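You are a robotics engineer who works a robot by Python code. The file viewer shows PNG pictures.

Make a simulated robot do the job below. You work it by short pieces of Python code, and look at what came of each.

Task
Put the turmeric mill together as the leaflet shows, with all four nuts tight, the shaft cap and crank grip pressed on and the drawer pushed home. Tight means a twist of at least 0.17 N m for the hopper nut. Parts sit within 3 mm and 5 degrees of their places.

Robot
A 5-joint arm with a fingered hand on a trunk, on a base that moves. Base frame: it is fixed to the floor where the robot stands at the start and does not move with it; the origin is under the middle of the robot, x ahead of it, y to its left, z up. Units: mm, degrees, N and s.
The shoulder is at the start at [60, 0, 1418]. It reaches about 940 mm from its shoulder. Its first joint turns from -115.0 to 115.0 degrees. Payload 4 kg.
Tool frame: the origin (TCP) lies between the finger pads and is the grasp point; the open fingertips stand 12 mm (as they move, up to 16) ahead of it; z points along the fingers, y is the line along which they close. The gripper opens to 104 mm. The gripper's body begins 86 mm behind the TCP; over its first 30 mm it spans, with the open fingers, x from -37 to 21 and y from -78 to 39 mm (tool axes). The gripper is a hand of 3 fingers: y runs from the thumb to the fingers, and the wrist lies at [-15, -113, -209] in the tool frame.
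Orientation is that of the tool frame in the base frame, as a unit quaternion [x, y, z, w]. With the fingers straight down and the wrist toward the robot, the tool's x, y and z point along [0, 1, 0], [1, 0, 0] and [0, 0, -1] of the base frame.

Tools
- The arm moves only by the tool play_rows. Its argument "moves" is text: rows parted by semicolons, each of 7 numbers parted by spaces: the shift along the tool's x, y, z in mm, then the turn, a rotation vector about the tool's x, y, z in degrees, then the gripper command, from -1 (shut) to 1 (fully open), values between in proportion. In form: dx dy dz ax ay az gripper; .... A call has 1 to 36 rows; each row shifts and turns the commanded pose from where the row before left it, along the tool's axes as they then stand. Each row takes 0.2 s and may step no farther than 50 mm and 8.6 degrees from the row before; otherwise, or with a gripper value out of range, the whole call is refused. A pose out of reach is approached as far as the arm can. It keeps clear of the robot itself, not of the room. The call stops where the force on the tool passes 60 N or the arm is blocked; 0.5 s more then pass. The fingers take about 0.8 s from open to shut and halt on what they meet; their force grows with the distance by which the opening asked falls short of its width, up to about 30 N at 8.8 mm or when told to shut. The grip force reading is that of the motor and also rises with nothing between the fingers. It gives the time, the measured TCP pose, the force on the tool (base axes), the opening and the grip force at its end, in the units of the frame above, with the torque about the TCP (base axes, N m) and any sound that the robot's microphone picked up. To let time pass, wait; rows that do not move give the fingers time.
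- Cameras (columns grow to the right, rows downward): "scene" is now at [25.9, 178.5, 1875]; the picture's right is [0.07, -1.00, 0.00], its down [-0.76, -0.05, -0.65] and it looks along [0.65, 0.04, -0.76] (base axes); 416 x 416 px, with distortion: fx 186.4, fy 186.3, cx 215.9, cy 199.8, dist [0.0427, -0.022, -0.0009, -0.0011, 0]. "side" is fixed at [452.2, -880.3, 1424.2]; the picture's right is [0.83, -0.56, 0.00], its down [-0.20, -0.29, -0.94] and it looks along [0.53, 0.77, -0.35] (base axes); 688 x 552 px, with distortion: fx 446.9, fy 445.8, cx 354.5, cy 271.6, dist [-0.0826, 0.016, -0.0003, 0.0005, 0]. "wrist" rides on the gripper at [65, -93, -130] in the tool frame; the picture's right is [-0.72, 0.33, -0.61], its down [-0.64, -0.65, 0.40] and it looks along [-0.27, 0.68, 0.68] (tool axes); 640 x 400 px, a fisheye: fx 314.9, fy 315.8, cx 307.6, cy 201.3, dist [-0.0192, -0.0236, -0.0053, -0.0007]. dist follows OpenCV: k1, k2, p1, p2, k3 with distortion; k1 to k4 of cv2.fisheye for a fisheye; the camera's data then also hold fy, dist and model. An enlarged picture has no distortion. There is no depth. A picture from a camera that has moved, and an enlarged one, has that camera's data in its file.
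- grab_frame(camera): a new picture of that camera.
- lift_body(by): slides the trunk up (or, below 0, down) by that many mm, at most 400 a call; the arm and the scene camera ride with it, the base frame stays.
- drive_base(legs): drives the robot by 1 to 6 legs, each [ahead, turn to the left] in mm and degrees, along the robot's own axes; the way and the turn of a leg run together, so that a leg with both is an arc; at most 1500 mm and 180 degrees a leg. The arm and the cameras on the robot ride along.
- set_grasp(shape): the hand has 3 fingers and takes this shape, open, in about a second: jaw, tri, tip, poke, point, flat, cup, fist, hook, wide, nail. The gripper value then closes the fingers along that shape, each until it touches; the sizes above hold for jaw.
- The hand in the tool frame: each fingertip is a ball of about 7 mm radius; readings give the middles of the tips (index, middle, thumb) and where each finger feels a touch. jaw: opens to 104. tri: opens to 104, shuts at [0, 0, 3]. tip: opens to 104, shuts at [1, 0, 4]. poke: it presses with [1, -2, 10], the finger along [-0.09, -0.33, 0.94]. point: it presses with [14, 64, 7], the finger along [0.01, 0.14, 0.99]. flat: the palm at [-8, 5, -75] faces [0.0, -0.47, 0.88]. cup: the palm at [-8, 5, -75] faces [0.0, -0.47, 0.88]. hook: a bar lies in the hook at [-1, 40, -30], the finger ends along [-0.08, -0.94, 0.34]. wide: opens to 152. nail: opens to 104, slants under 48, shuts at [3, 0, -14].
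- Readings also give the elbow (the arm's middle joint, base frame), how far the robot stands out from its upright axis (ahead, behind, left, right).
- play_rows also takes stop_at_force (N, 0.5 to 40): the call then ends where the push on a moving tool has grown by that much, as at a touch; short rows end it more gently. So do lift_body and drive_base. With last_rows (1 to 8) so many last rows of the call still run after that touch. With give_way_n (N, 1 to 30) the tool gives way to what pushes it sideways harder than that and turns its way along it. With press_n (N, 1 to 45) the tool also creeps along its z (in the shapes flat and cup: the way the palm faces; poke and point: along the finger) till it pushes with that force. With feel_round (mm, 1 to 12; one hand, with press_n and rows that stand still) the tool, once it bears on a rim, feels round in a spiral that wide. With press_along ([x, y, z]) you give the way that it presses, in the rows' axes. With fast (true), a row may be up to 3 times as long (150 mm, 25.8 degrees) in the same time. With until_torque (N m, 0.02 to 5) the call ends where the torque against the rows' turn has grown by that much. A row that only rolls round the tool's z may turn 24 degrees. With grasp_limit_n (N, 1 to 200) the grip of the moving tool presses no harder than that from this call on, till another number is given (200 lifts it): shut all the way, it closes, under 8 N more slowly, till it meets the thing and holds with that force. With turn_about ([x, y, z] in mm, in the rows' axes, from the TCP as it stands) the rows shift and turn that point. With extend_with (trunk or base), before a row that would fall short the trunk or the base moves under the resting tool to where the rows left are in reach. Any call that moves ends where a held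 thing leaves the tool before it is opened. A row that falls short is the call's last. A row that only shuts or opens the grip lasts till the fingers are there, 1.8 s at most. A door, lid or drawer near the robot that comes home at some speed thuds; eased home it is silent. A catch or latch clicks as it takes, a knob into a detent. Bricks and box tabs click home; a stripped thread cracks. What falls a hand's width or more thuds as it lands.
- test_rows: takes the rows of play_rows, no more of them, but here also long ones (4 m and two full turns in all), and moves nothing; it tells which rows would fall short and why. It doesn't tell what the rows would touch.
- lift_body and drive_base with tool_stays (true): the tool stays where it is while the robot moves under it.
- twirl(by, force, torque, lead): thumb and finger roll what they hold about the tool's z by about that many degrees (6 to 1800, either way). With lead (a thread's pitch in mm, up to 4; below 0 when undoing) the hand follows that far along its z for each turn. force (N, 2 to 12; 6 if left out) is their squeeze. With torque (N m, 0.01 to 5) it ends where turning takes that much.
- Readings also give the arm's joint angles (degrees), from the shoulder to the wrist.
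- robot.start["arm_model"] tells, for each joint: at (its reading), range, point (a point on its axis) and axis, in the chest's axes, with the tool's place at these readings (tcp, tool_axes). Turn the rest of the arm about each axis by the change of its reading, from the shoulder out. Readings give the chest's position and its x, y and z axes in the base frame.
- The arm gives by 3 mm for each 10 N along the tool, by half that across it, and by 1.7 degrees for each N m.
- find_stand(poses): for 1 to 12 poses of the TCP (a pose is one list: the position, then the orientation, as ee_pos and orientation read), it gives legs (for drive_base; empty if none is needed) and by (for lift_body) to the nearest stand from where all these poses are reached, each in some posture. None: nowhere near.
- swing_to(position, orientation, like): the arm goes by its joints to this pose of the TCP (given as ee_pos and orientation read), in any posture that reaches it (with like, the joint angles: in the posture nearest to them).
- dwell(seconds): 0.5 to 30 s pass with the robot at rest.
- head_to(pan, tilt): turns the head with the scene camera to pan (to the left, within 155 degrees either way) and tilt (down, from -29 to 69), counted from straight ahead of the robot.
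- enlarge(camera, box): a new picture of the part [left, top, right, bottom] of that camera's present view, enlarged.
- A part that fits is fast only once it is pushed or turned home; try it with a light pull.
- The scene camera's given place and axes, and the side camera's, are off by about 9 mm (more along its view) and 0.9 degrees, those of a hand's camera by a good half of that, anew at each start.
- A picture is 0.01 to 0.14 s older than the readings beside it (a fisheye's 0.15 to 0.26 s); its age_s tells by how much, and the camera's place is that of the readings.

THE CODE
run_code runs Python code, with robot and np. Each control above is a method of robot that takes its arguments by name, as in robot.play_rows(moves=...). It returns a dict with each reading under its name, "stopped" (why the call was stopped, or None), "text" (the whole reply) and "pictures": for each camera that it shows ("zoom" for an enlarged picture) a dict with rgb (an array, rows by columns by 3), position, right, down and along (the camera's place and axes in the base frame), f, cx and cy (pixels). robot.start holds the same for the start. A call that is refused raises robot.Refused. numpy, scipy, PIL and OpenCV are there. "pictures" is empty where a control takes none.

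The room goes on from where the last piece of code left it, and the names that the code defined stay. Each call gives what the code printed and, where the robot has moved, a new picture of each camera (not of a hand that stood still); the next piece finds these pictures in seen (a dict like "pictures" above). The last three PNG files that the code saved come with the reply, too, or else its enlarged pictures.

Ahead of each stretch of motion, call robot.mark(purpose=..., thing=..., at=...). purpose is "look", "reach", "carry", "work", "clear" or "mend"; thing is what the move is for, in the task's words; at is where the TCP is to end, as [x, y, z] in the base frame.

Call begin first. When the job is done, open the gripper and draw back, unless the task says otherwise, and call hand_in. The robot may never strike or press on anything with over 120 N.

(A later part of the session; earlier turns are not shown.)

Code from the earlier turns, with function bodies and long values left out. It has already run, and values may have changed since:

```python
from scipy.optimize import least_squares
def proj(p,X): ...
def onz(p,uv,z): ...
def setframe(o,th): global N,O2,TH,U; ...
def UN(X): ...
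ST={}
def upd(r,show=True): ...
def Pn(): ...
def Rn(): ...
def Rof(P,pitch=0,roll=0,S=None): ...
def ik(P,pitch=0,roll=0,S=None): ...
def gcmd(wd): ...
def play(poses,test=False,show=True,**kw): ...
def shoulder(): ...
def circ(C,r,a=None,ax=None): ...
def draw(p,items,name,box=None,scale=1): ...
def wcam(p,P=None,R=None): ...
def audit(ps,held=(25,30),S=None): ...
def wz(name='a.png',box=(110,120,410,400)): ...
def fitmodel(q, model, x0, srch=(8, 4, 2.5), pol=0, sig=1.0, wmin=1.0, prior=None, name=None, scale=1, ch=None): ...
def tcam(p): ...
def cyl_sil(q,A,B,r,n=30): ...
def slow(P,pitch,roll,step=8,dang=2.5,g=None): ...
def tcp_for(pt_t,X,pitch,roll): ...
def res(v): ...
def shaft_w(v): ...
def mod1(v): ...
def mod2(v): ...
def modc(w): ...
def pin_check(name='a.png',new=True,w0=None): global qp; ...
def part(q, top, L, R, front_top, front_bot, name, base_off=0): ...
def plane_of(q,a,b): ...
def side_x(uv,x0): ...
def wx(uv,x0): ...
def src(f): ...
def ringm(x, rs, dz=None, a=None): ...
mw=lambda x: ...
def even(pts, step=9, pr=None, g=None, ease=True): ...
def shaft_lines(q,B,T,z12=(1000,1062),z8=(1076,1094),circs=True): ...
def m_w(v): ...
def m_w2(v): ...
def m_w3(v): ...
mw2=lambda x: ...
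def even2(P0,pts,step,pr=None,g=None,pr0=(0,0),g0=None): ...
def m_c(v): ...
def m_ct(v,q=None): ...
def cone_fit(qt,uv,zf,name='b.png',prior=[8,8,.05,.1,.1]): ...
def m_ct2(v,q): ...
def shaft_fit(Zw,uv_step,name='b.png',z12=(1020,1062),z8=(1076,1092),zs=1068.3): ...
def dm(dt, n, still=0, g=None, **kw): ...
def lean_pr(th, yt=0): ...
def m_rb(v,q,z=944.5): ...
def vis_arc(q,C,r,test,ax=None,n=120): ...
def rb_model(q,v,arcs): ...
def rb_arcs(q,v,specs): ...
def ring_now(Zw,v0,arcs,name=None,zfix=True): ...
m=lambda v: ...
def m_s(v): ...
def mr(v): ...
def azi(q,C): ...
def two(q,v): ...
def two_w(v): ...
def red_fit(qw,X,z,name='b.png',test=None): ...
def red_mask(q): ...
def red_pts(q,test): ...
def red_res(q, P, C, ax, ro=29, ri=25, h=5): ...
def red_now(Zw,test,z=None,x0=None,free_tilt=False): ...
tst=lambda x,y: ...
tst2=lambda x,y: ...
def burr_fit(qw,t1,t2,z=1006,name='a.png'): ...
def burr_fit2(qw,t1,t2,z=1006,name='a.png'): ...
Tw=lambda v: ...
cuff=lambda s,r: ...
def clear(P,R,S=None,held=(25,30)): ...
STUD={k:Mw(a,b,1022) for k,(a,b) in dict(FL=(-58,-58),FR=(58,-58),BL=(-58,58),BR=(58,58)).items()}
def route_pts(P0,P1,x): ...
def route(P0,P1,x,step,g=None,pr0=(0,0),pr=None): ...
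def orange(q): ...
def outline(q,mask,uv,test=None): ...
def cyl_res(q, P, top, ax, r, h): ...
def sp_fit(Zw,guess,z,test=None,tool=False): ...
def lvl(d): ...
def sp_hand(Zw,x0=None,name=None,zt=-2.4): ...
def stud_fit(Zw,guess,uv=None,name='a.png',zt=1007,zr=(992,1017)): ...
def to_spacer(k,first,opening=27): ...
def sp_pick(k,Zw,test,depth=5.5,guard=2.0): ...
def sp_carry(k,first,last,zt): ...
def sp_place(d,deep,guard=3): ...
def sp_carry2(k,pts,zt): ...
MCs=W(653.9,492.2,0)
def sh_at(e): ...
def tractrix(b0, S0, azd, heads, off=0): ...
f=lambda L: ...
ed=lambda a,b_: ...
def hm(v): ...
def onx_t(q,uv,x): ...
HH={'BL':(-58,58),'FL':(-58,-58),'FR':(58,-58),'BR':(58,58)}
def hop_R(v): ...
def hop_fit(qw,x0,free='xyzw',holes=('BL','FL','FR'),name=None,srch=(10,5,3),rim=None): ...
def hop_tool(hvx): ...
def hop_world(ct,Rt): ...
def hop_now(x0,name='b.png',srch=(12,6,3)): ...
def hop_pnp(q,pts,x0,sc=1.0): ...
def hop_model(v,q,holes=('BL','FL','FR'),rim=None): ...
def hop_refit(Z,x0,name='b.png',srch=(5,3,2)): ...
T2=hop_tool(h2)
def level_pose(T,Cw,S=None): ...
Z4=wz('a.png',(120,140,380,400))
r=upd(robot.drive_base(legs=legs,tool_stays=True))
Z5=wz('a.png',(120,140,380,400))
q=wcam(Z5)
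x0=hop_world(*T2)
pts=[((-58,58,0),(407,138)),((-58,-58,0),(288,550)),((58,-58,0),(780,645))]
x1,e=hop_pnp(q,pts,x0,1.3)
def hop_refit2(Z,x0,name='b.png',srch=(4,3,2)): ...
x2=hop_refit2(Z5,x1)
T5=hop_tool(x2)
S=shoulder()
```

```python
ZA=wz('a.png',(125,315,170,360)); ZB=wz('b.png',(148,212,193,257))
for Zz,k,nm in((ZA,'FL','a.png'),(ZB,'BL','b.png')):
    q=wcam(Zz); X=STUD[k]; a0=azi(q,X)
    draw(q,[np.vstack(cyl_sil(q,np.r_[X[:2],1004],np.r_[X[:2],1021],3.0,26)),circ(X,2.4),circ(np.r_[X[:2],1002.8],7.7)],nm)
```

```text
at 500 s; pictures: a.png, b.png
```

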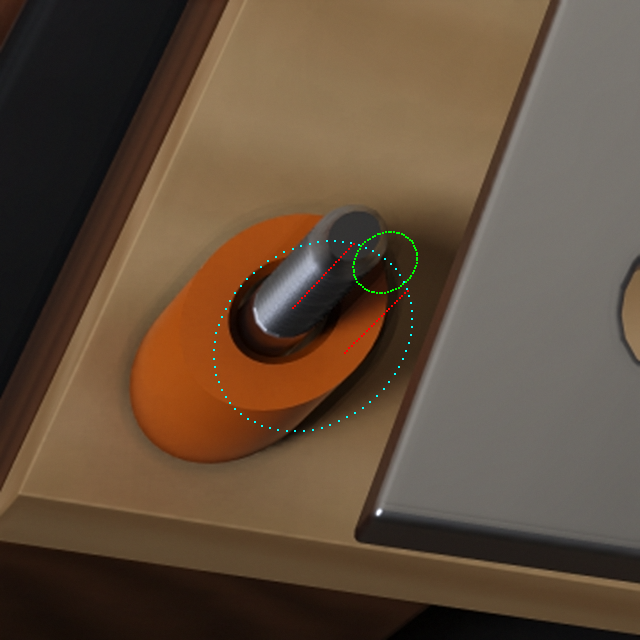

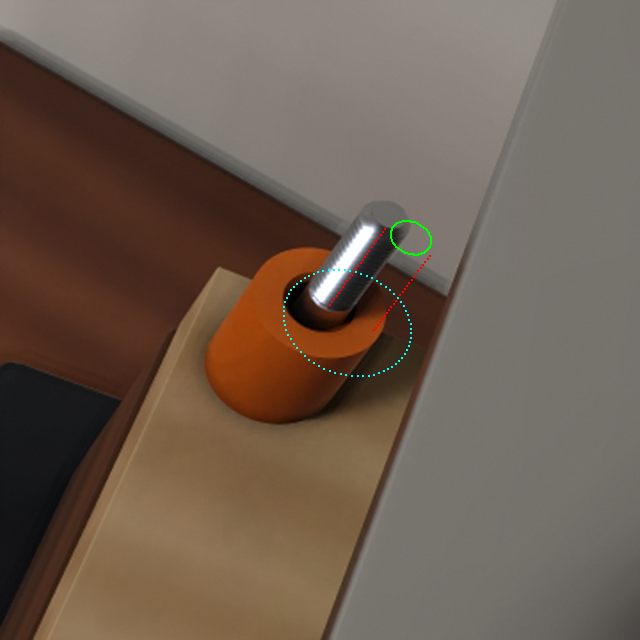

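```python
fl=onz(wcam(ZA),np.array([355,234.]),1022); bl=onz(wcam(ZB),np.array([383,215.]),1022)
print(UN(fl),UN(bl),np.linalg.norm(fl-bl),np.degrees(np.arctan2(-(bl-fl)@U,(bl-fl)@N)))
for z in (1019,1020,1021,1022,1023,1024):
    f_=onz(wcam(ZA),np.array([355,234.]),z); b_=onz(wcam(ZB),np.array([383,215.]),z); print(z,UN(f_),UN(b_),np.linalg.norm(f_-b_).round(2),np.degrees(np.arctan2(-(b_-f_)@U,(b_-f_)@N)).round(2))
print(r['text'][:0], ST['robot x, y, heading'], ST['chest position'])
```

```text
[ 603.24  424.81 1022.  ] [ 582.49  538.85 1022.  ] 115.90932878103638 10.311469799442902
1019 [ 603.54  425.95 1019.  ] [ 582.53  541.42 1019.  ] 117.37 10.31
1020 [ 603.44  425.57 1020.  ] [ 582.52  540.57 1020.  ] 116.88 10.31
1021 [ 603.34  425.19 1021.  ] [ 582.5   539.71 1021.  ] 116.4 10.31
1022 [ 603.24  424.81 1022.  ] [ 582.49  538.85 1022.  ] 115.91 10.31
1023 [ 603.14  424.43 1023.  ] [ 582.48  537.99 1023.  ] 115.42 10.31
1024 [ 603.04  424.05 1024.  ] [ 582.47  537.13 1024.  ] 114.94 10.31
 [605.7, -518.8, 52.8] [607.0, -519.5, 1301.6]
at 500 s; pictures: none, as the robot has not moved
```

```python
yw=10.3; ex_=U*np.cos(np.radians(yw))+N*np.sin(np.radians(yw)); ey_=np.cross([0,0,1],ex_)
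MC5=(fl+bl)/2+58*ex_; print(UN(MC5))
def tilt_pose(T,Cw,yaw,S=None,left=False):
    # Cw: plate centre (or, with left, the middle between the left holes); the plate's y axis level and along the mill's
    ct,Rt=T; ey=-U*np.sin(np.radians(yaw))+N*np.cos(np.radians(yaw)); ex=np.cross(ey,[0,0,1])
    c=ct+(Rt@np.array([-58,0,0.]) if left else 0)
    def res(v):
        R=Rof(v[:3],v[3],v[4],S); y=R@Rt[:,1]; return np.r_[v[:3]+R@c-Cw,y[2]*100,(y@ex)*100]
    v=least_squares(res,np.r_[Cw+[0,0,25],14,3]).x; R=Rof(v[:3],v[3],v[4],S)
    return v[:3],v[3],v[4],np.degrees(np.arcsin((R@Rt[:,0])[2]))
LM=(fl+bl)/2
for z in (1116,1032,1022,1006):
    tp=tilt_pose(T5,np.r_[LM[:2],z],yw,left=True); R=Rof(*tp[:3]); print(z,UN(tp[0]),np.round(tp[1:],2),clear(tp[0],R,None,(30,100)),'shaft top in tool',(R.T@(np.r_[MC5[:2],1101.5]-tp[0])).round(1))
```

```text
[ 649.93  492.2  1022.  ]
1116 [ 644.38  491.74 1146.68] [16.06  3.85  5.17] (93.8, 'wrist') shaft top in tool [ -7.9 -11.6  43.3]
1032 [ 644.38  491.74 1062.68] [16.06  3.85  5.17] (28.0, 'wrist') shaft top in tool [ -3.4  11.6 -37.3]
1022 [ 644.38  491.74 1052.68] [16.06  3.85  5.17] (21.7, 'wrist') shaft top in tool [ -2.9  14.3 -46.9]
1006 [ 644.38  491.74 1036.68] [16.06  3.85  5.17] (13.8, 'wrist') shaft top in tool [ -2.   18.7 -62.3]
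at 500 s; pictures: none, as the robot has not moved
```

```python
tp=tilt_pose(T5,np.r_[LM[:2],1032],yw,left=True); Pt=tp[0]
robot.mark(purpose='carry',thing='hopper plate',at=[float(a) for a in np.r_[Pt[:2],1036]])
ps=even([np.r_[Pt[:2],1143]-N*7+U*2,np.r_[Pt[:2],1124],Pt],step=8,pr=[(15.6,4.0),(tp[1],tp[2]),(tp[1],tp[2])])
ps+= [ps[-1]]*4
audit(ps,(30,100))
r=play(ps,stop_at_force=6)
print(r.get('mean force'),r['fingertips'])
Z6=wz('a.png',(120,140,380,400))
x0=hop_world(*T5); print(UN(x0[:3]),x0[3:])
q=wcam(Z6)
draw(q,[np.vstack(hop_model(x0,q,('BL','FL','FR'),None)),circ(fl,2.4),circ(np.r_[fl[:2],1002.8],7.7),circ(bl,2.4)],'b.png',scale=1.3)
```

```text
rows 20 leaflet gap 28 wrist at [ 644.38  491.74 1062.68] D 534..563 wall 55
t505 P [1192.     4.1 1063.7] UN [ 644.59  492.14 1063.7 ] ypr [39.53 16.27  3.81] F [ 0.3  0.4 -1.3] w 79.1 g 17.5 stop None
[-0.11, -0.07, -2.61] [[4.5, 56.2, 3.9], [-11.5, 48.3, 5.2], [-0.1, -40.9, 2.1]]
[ 649.93  492.66 1038.25] [10.24  1.13 -5.13]
at 505 s; pictures: scene, wrist, side, a.png, b.png
```

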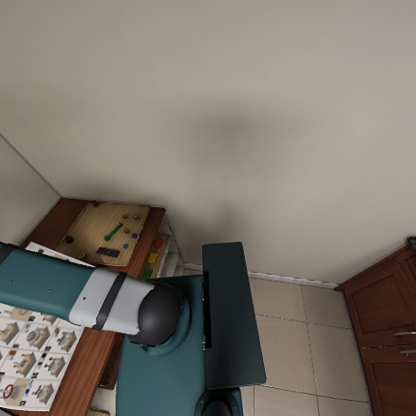

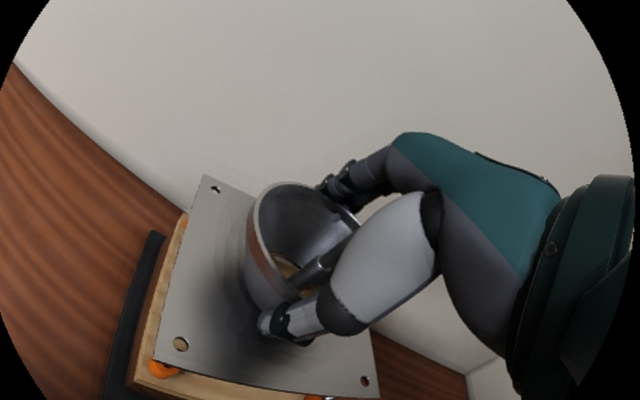

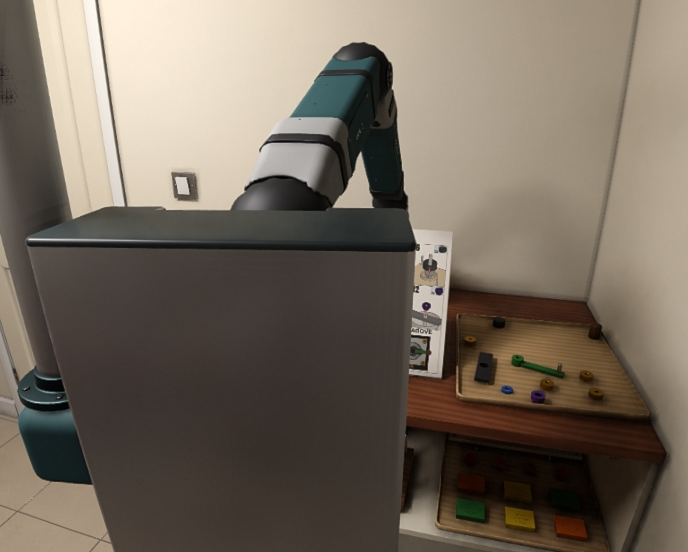

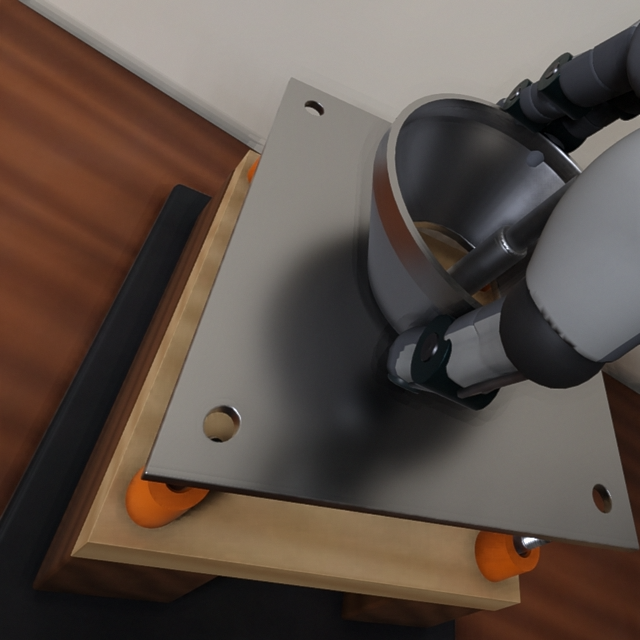

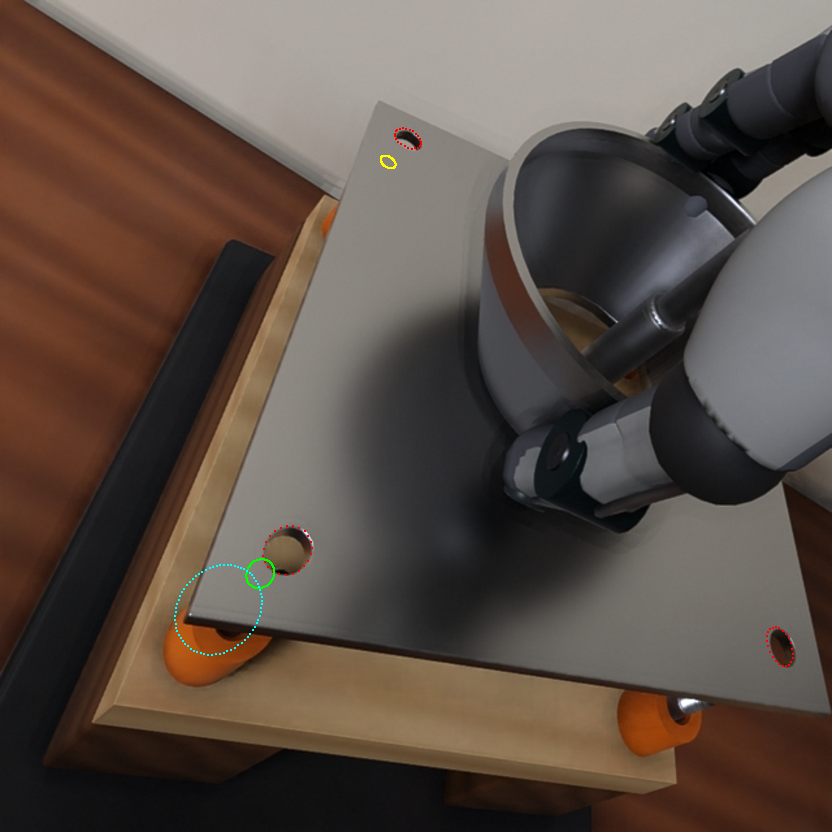

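```python
x6=hop_refit2(Z6,x0,name=None); T6=hop_tool(x6)
ZA=wz('a.png',(160,290,232,362)); ZB=wz('b.png',(305,325,380,400))
R6=hop_R(x6)
for k in HH: print(k,UN(x6[:3]+R6@np.array([*HH[k],0])))
```

```text
hopper [ 650.31  492.41 1038.2 ] [ 9.98  0.91 -5.51] 0.21 145
BL [ 583.37  539.47 1032.5 ]
FL [ 603.56  425.24 1032.62]
FR [ 717.24  445.35 1043.9 ]
BR [ 697.06  559.58 1043.78]
at 505 s; pictures: a.png, b.png
```

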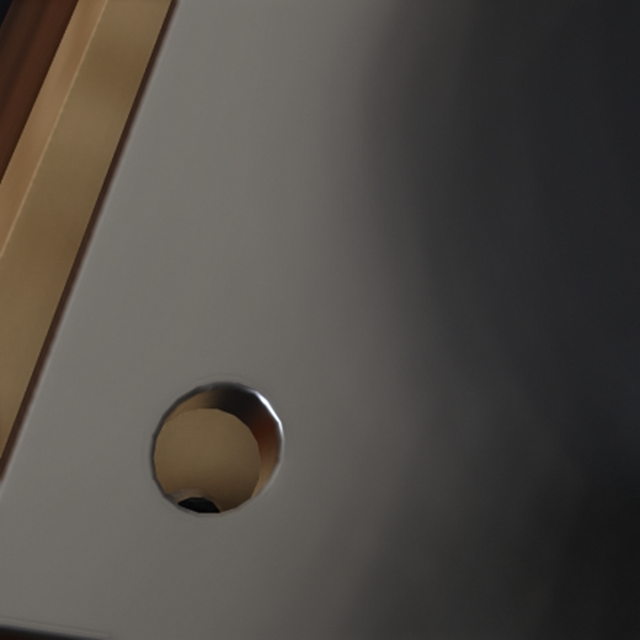

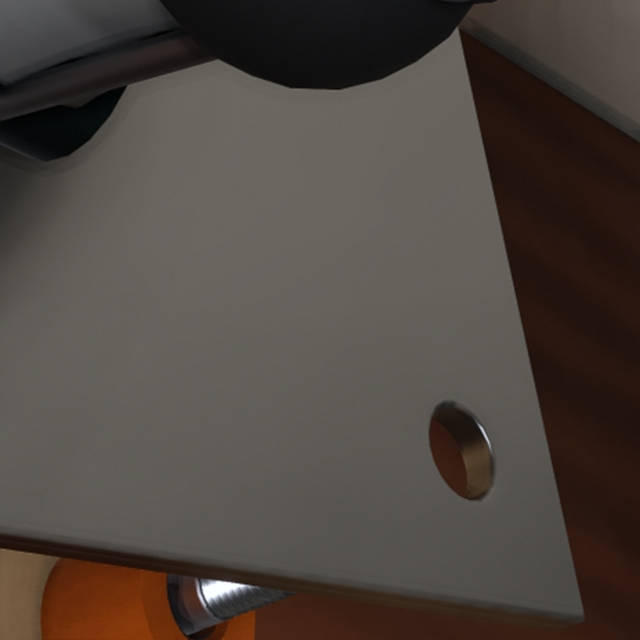

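```python
qa=wcam(ZA)
P=onz(qa,np.array([[181,503],[188,499],[197,497],[207,499],[214,504],[219,511]],float),1022)
c=least_squares(lambda c:np.hypot(*(P[:,:2]-c).T)-2.05,fl[:2]+U[:2]*2.5).x; fl6=np.r_[c,1022]; print('FL tip',UN(fl6))
draw(qa,[circ(fl6,2.05),circ(fl6-[0,0,1],3.0)],'a.png')
ZB=wz('b.png',(300,355,345,400)); 
# size of flat top in the earlier picture
ZC=wz('c.png',(160,345,215,400))
```

```text
FL tip [ 607.14  424.81 1022.  ]
at 505 s; pictures: a.png, b.png, c.png
```

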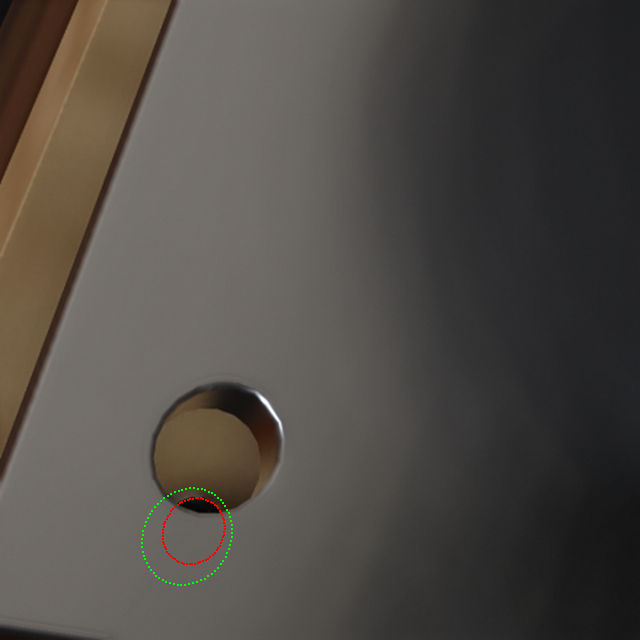

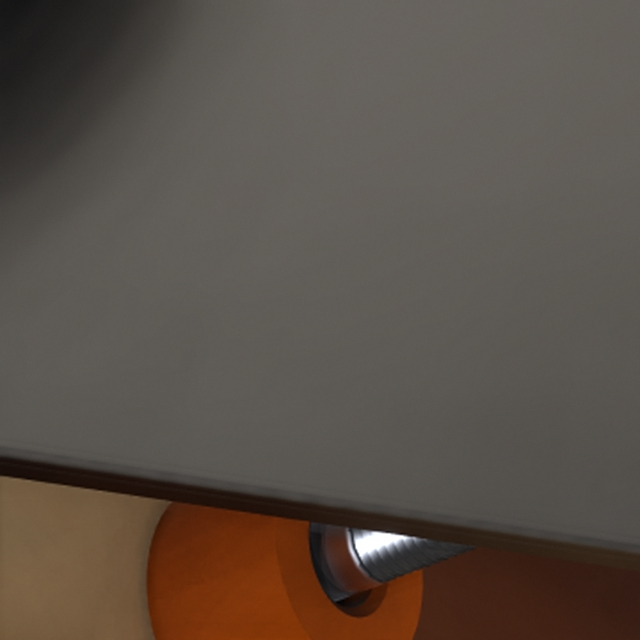

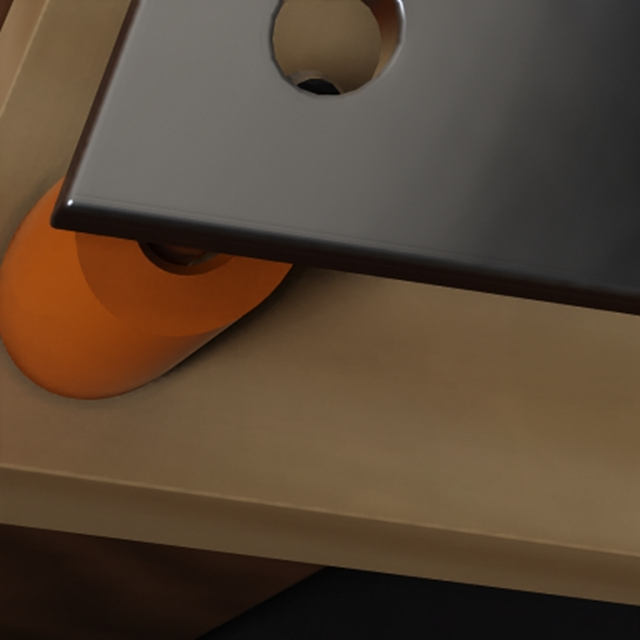

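```python
for Zz in (Z4,Z5,Z6):
    P_,R_=Zz['T']; print((np.array(Zz['position'])-(P_+R_@np.array([65,-93,-130.]))).round(2), (UN(Zz['position'])-UN(P_+R_@np.array([65,-93,-130.]))).round(2))
qb=wcam(ZB)
P=onz(qb,np.array([[349,529],[349,540],[353,553],[361,568],[371,579],[381,583]],float),1004.8)
c=least_squares(lambda c:np.hypot(*(P[:,:2]-c).T)-3,STUD['FR'][:2]).x; fr6=np.r_[c,1022]; print('FR',UN(fr6),np.linalg.norm(fr6-fl6),np.degrees(np.arctan2((fr6-fl6)@N,(fr6-fl6)@U)))
draw(qb,[circ(np.r_[c,1004.8],3),np.vstack(cyl_sil(qb,np.r_[c,1004.8],fr6,3))],'b.png')
```

```text
[ 0.62 -0.11 -0.47] [ 0.49  0.39 -0.47]
[ 0.06 -0.04 -1.03] [ 0.07  0.02 -1.03]
[-1.42 -0.45 -0.88] [-0.6  -1.37 -0.88]
FR [ 722.91  445.11 1022.  ] 117.53275504328529 9.9458341576919
at 505 s; pictures: b.png
```

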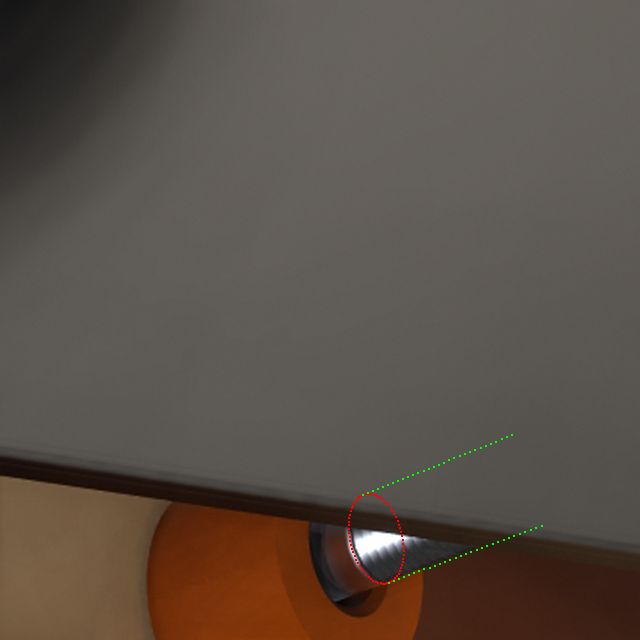

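```python
yw=10.2; ex_=U*np.cos(np.radians(yw))+N*np.sin(np.radians(yw)); ey_=np.cross([0,0,1],ex_)
LM=fl6-N*.3+58*ey_+ex_*.2
tp=tilt_pose(T6,np.r_[LM[:2],1028.5],yw,left=True); print(UN(tp[0]),tp[1:])
ps=slow(tp[0],tp[1],tp[2],step=2.5); ps+=[ps[-1]]*4
r=play(ps,stop_at_force=4)
print(r.get('mean force'),r['fingertips'])
Z7=wz('a.png',(120,140,380,400))
x7=hop_refit2(Z7,hop_world(*T6),name=None); T7=hop_tool(x7); R7=hop_R(x7)
for k in HH: print(k,UN(x7[:3]+R7@np.array([*HH[k],0])))
ZA=wz('b.png',(160,324,200,364)); ZB=wz('c.png',(195,170,235,210))
```

```text
[ 647.87  491.48 1060.14] (np.float64(16.441267328818885), np.float64(3.159136568918392), np.float64(6.128348128423321))
t507 P [1194.     0.1 1059.7] UN [ 648.92  491.02 1059.7 ] ypr [39.31 16.2   3.28] F [-0.3  1.  -3. ] w 79.1 g 17.9 stop None
[0.05, 0.19, -2.76] [[4.5, 56.2, 3.9], [-11.5, 48.3, 5.2], [-0.1, -40.9, 2.1]]
hopper [ 654.92  491.34 1034.21] [10.11  0.86 -6.  ] 0.18 143
BL [ 587.93  538.25 1027.89]
FL [ 608.37  424.06 1028.31]
FR [ 721.91  444.43 1040.54]
BR [ 701.47  558.61 1040.12]
at 507 s; pictures: scene, wrist, side, a.png, b.png, c.png
```

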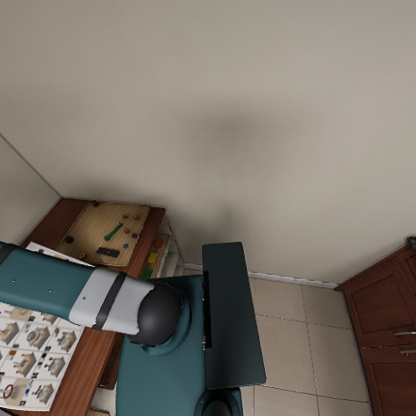

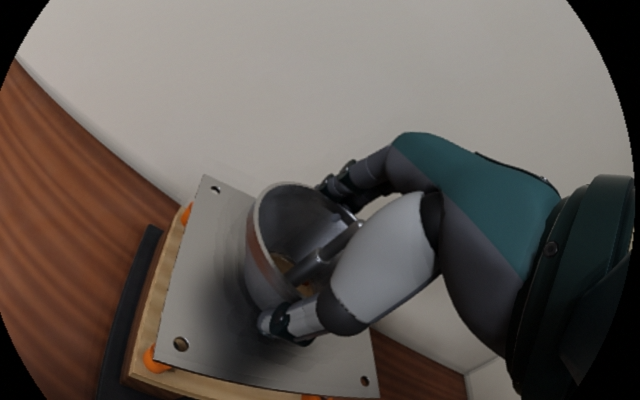

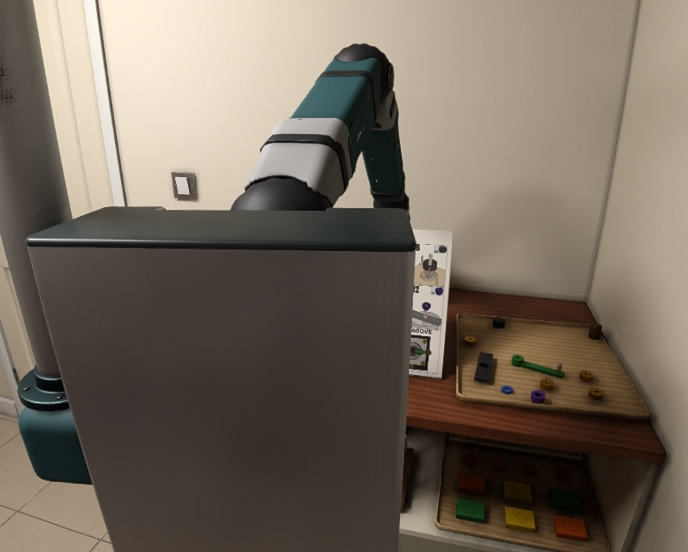

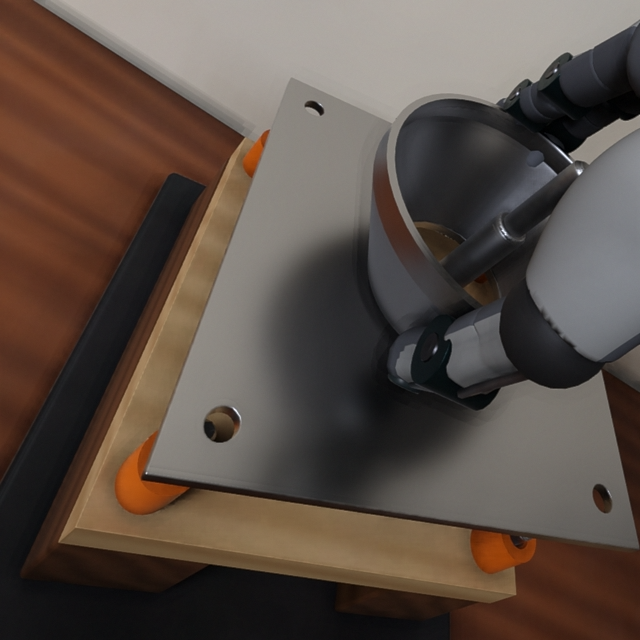

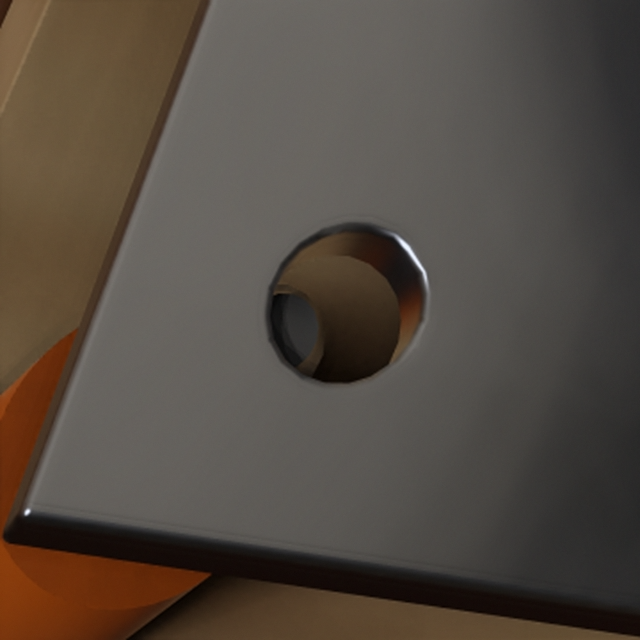

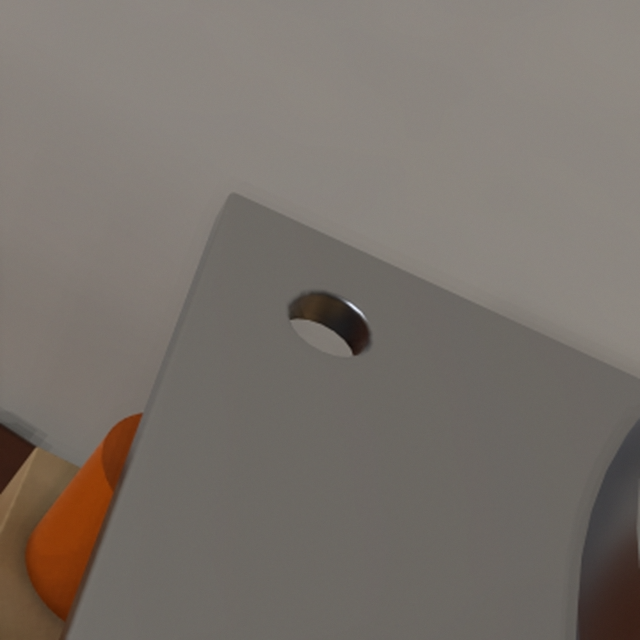

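```python
qa=wcam(ZA)
P=onz(qa,np.array([[283,293],[296,295],[310,305],[319,322],[320,338],[314,354],[304,367]],float),1022)
so=least_squares(lambda c:np.hypot(*(P[:,:2]-c[:2]).T)-2.3,fl6[:2]); fl7=np.r_[so.x,1022]; print('FL tip',UN(fl7),so.fun.round(2))
hole=x7[:3]+R7@np.array([-58,-58,-2.5]); print('hole underside',UN(hole),'stud-hole',UN(fl7)-UN(hole))
draw(qa,[circ(fl7,2.3),circ(fl7-[0,0,.8],3.0),circ(hole,4,None,(R7[:,0],R7[:,1])),circ(np.r_[hole[:2],1022],2.3)],'a.png')
# back-left spacer: its offset from the stud as seen before
qb=wcam(ZB)
P=onz(qb,np.array([[138,415],[120,422],[107,437],[102,455],[106,475],[113,489]],float),1002.8)
so=least_squares(lambda c:np.hypot(*(P[:,:2]-c[:2]).T)-7.7,bl[:2]+U[:2]*4); print('BL spacer',UN(np.r_[so.x,0]),so.fun.round(2))
draw(qb,[circ(np.r_[so.x,1002.8],7.7),circ(np.r_[so.x,986],7.7)],'b.png')
q5=wcam(Z5,*Z5['T'])
def m(v): return [circ(np.r_[v,1002.8],7.7,np.linspace(0,360,40))]
v,e,n=fitmodel(q5,m,bl[:2],srch=(4,3,2),name='c.png',scale=1.3); print('before: spacer',UN(np.r_[v,0]),'stud',UN(bl),e,n)
```

```text
FL tip [ 607.22  423.89 1022.  ] [-0.06 -0.01  0.01  0.04  0.04 -0.03 -0.07]
hole underside [ 608.63  424.1  1025.82] stud-hole [-1.41 -0.21 -3.82]
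BL spacer [586.42 538.04   0.  ] [-0.03  0.01 -0.01  0.06  0.   -0.04]
before: spacer [582.49 538.54   0.  ] stud [ 582.49  538.85 1022.  ] 0.36 33
at 507 s; pictures: a.png, b.png, c.png
```

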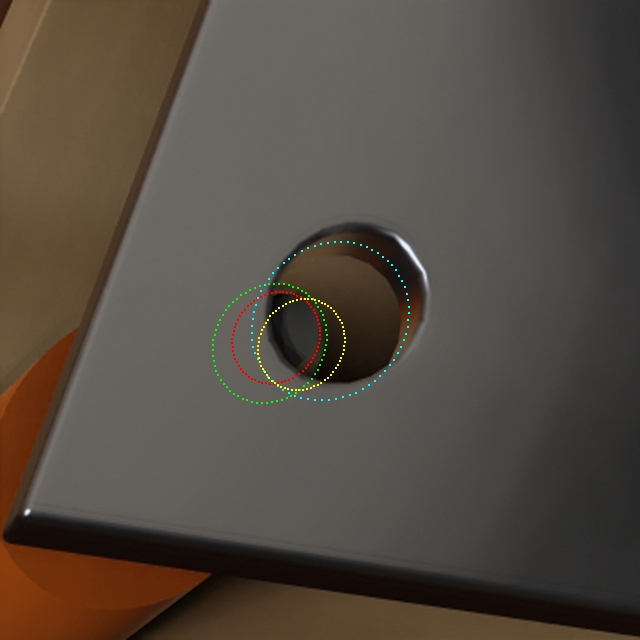

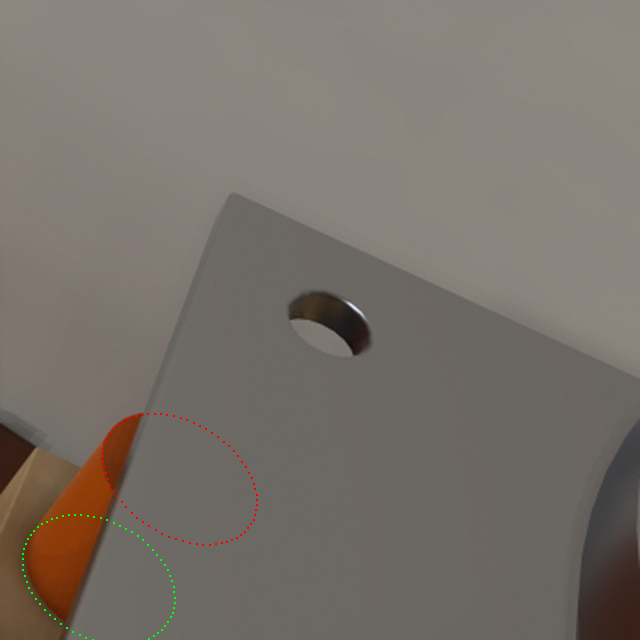

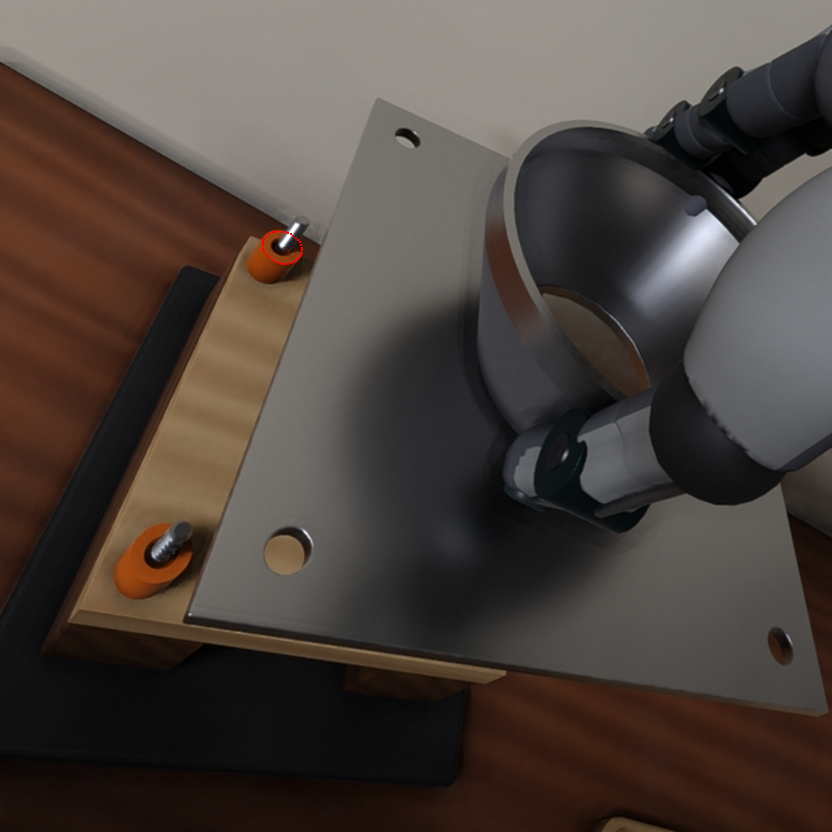

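```python
R=Rn(); g=ST['g']
ds=[-U*1.3-N*.1+[0,0,-.5],[0,0,-1.0],[0,0,-1.5]]+[[0,0,-2.]]*4+[[0,0,0]]*3
mv='; '.join('%.3f %.3f %.3f 0 0 0 %.3f'%(*(R.T@np.array(d,float)),g) for d in ds)
r=upd(robot.play_rows(moves=mv,stop_at_force=3)); print(r.get('mean force'),r['fingertips'])
Z8=wz('a.png',(120,140,380,400))
ZA=wz('b.png',(160,324,200,364)); ZB=wz('c.png',(195,170,235,210))
```

```text
t509 P [1192.4    2.4 1048.2] UN [ 646.13  491.32 1048.2 ] ypr [39.4  16.16  3.41] F [ 0.7  0.6 -2.6] w 79.1 g 18.1 stop None
[-0.09, -0.17, -2.92] [[4.5, 56.2, 3.9], [-11.5, 48.3, 5.2], [-0.1, -40.9, 2.1]]
at 509 s; pictures: scene, wrist, side, a.png, b.png, c.png
```

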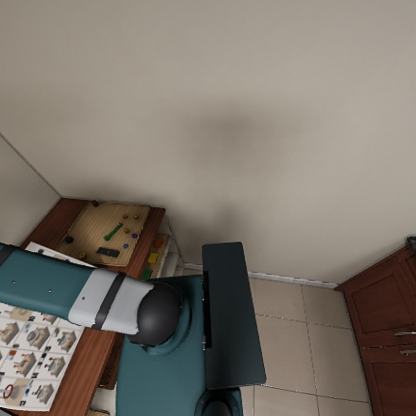

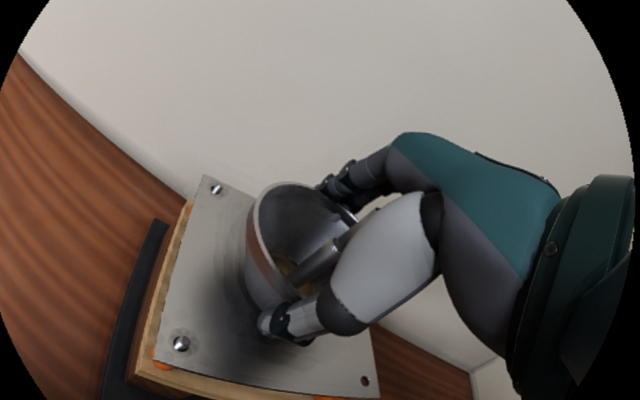

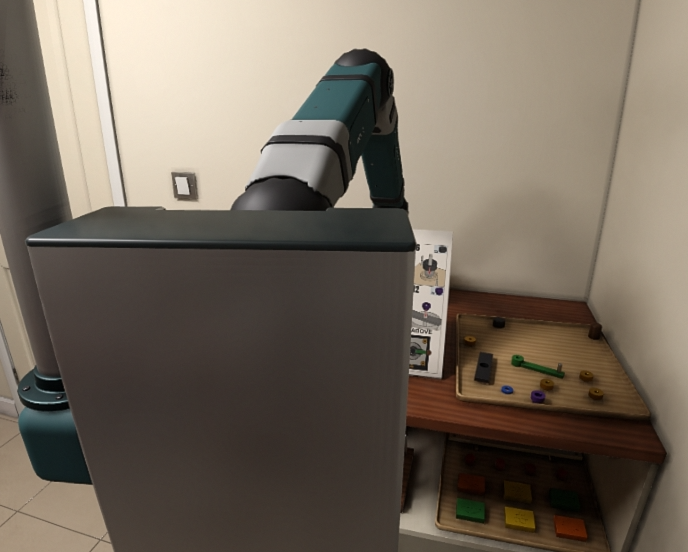

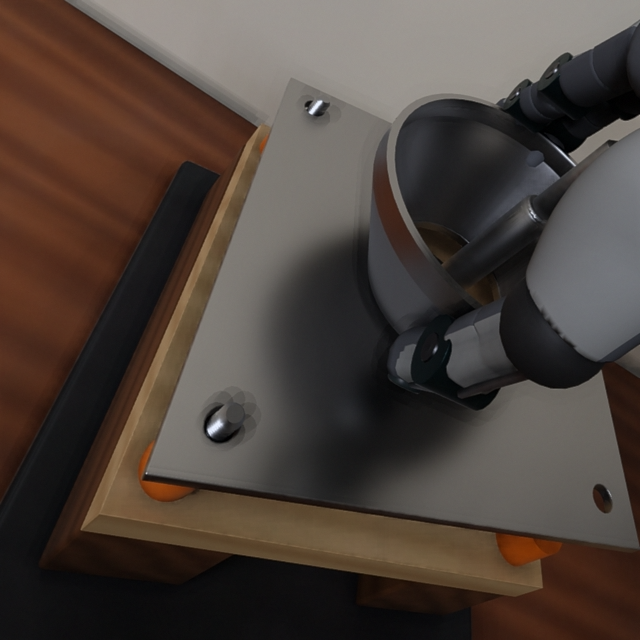

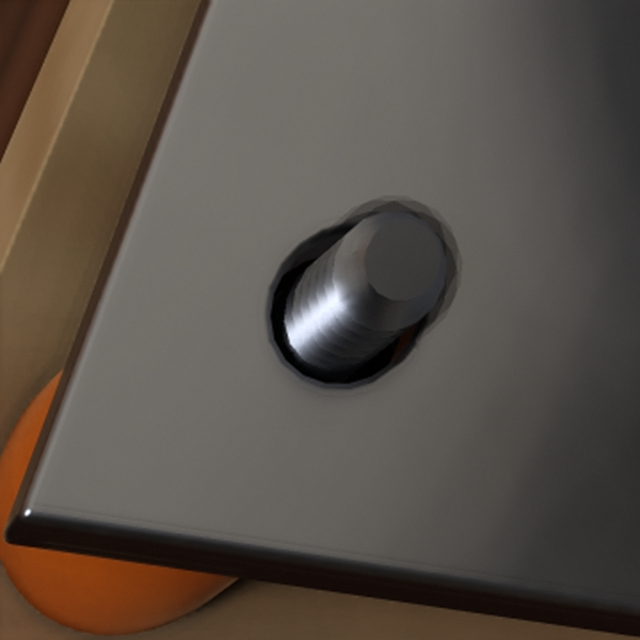

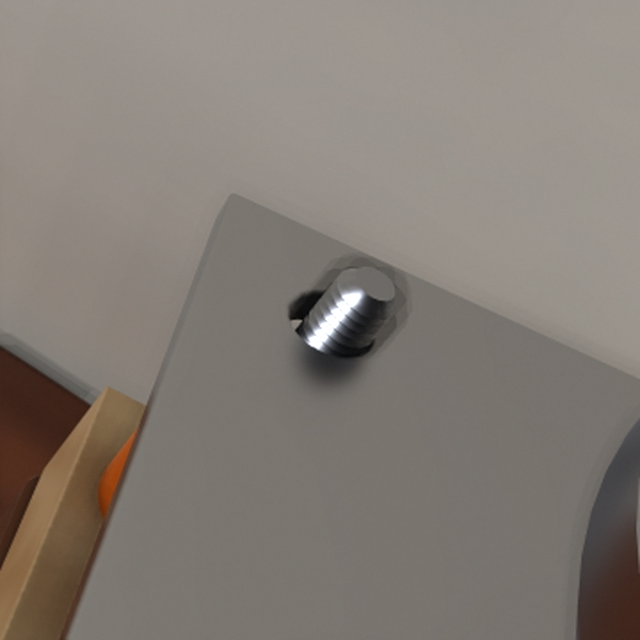

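```python
R=Rn(); g=ST['g']
ds=[U*.3+[0,0,-1.0]]+[[0,0,-1.5]]*9+[[0,0,0]]*3
mv='; '.join('%.3f %.3f %.3f 0 0 0 %.3f'%(*(R.T@np.array(d,float)),g) for d in ds)
r=upd(robot.play_rows(moves=mv,stop_at_force=4.5)); print(r.get('mean force'),r['fingertips'],r.get('heard'),r['torque'])
Z9=wz('a.png',(120,140,380,400))
ZA=wz('b.png',(340,355,385,400))
```

```text
t512 P [1191.7    2.1 1037.9] UN [ 645.9  490.6 1037.9] ypr [39.34 16.37  3.91] F [ 1.  -1.9 -1.1] w 79.4 g 18.3 stop stopped in row 10: the force on the tool changed by as much as was asked; the commanded pose now lies on the row's line, as far along as the tool got
None [[6.4, 56.2, 4.0], [-11.5, 48.3, 5.2], [0.2, -42.3, 3.0]] None [0.11, 0.04, -0.07]
at 512 s; pictures: scene, wrist, side, a.png, b.png
```

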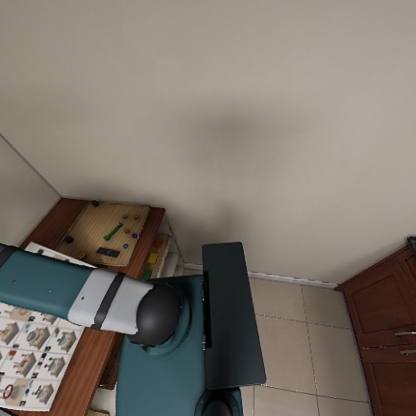

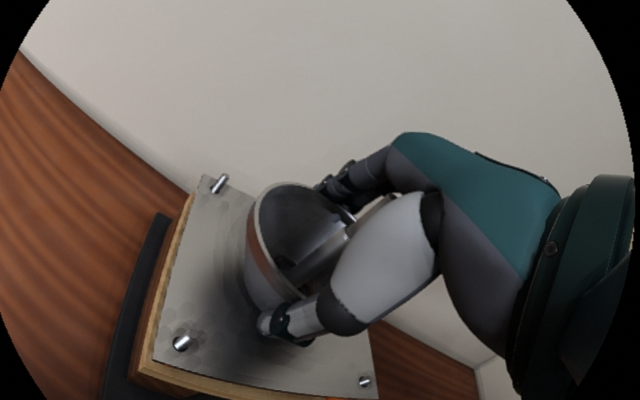

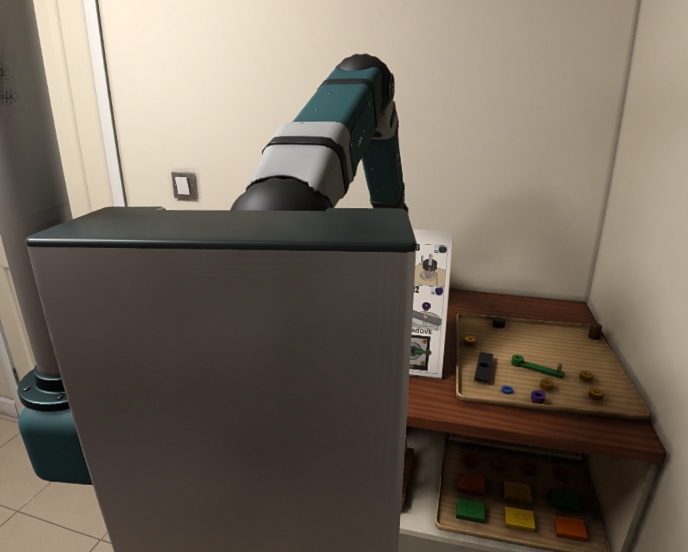

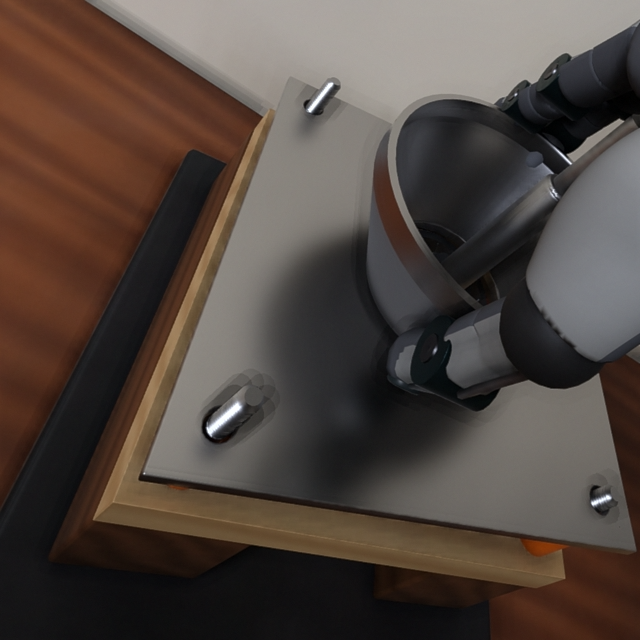

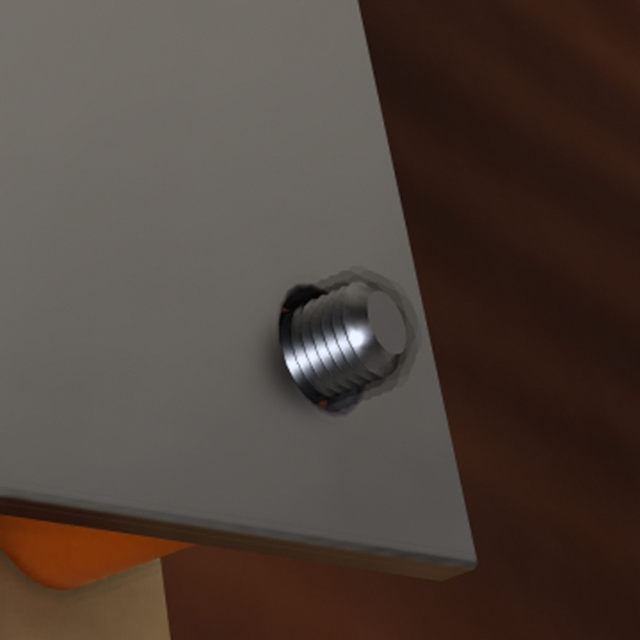

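```python
robot.mark(purpose='clear',thing='hopper plate',at=[float(a) for a in np.r_[Pn()[:2],1135]])
print(gcmd(79),gcmd(70),gcmd(104))
mv='; '.join('0 0 0 0 0 0 %.3f'%g for g in (0.35,0.45,0.55,0.7,0.85,1,1))
r=upd(robot.play_rows(moves=mv)); ST['g']=1; print(r.get('mean force'),r['fingertips'],r.get('heard'),r.get('touch'))
Z10=wz('a.png',(120,140,400,400))
```

```text
0.5192307692307692 0.34615384615384626 1.0
t514 P [1191.3    1.8 1037.6] UN [ 645.86  490.1  1037.6 ] ypr [39.46 16.    3.12] F [ 0.1  0.8 -0.2] w 103.7 g 0.0 stop None
[0.42, -0.35, -0.47] [[6.1, 59.5, 3.0], [-10.4, 58.4, 3.4], [1.0, -59.7, 1.9]] None None
at 514 s; pictures: scene, wrist, side, a.png
```

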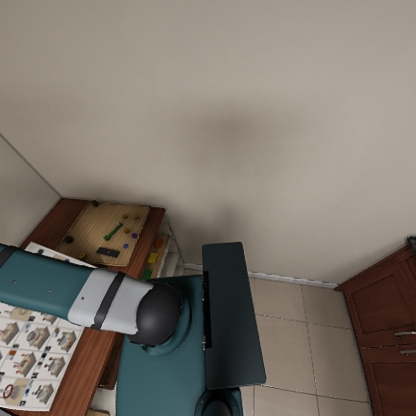

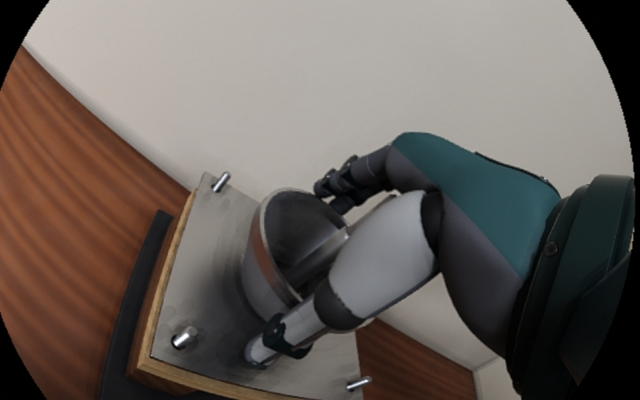

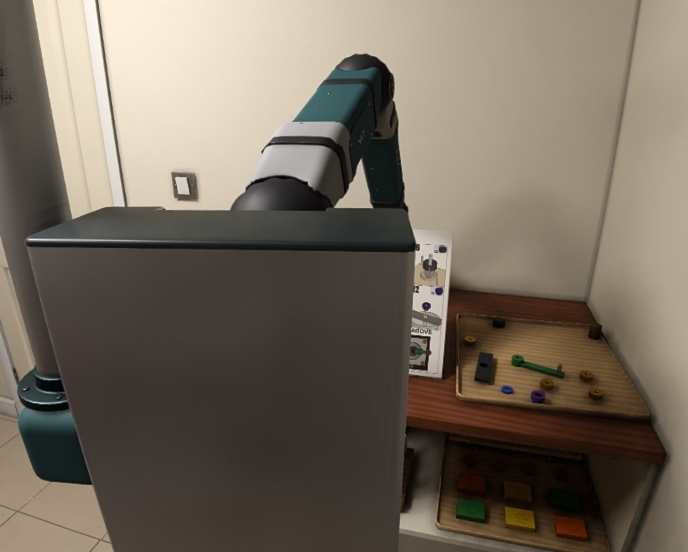

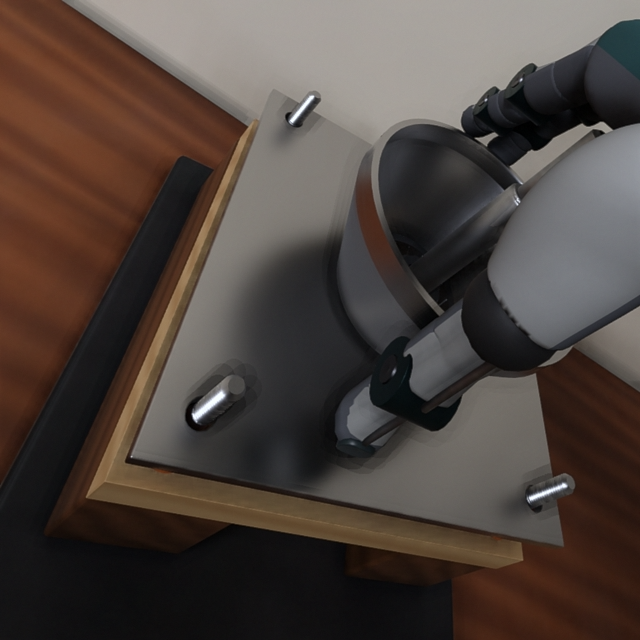

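```python
q=wcam(Z10)
x0=np.r_[MCs[:2],1006.5,10.2,0,0]
x10=hop_refit2(Z10,x0,name='b.png',srch=(8,4,2.5))
for k,uv in (('BL',(315,94)),('FL',(238,384)),('FR',(571,485))): print(k,UN(onz(q,np.array(uv,float),1022)))
```

```text
hopper [ 654.05  491.47 1005.04] [10.24  0.58  0.27] 0.46 85
BL [ 584.53  539.02 1022.  ]
FL [ 605.32  424.7  1022.  ]
FR [ 720.41  443.6  1022.  ]
at 514 s; pictures: b.png
```

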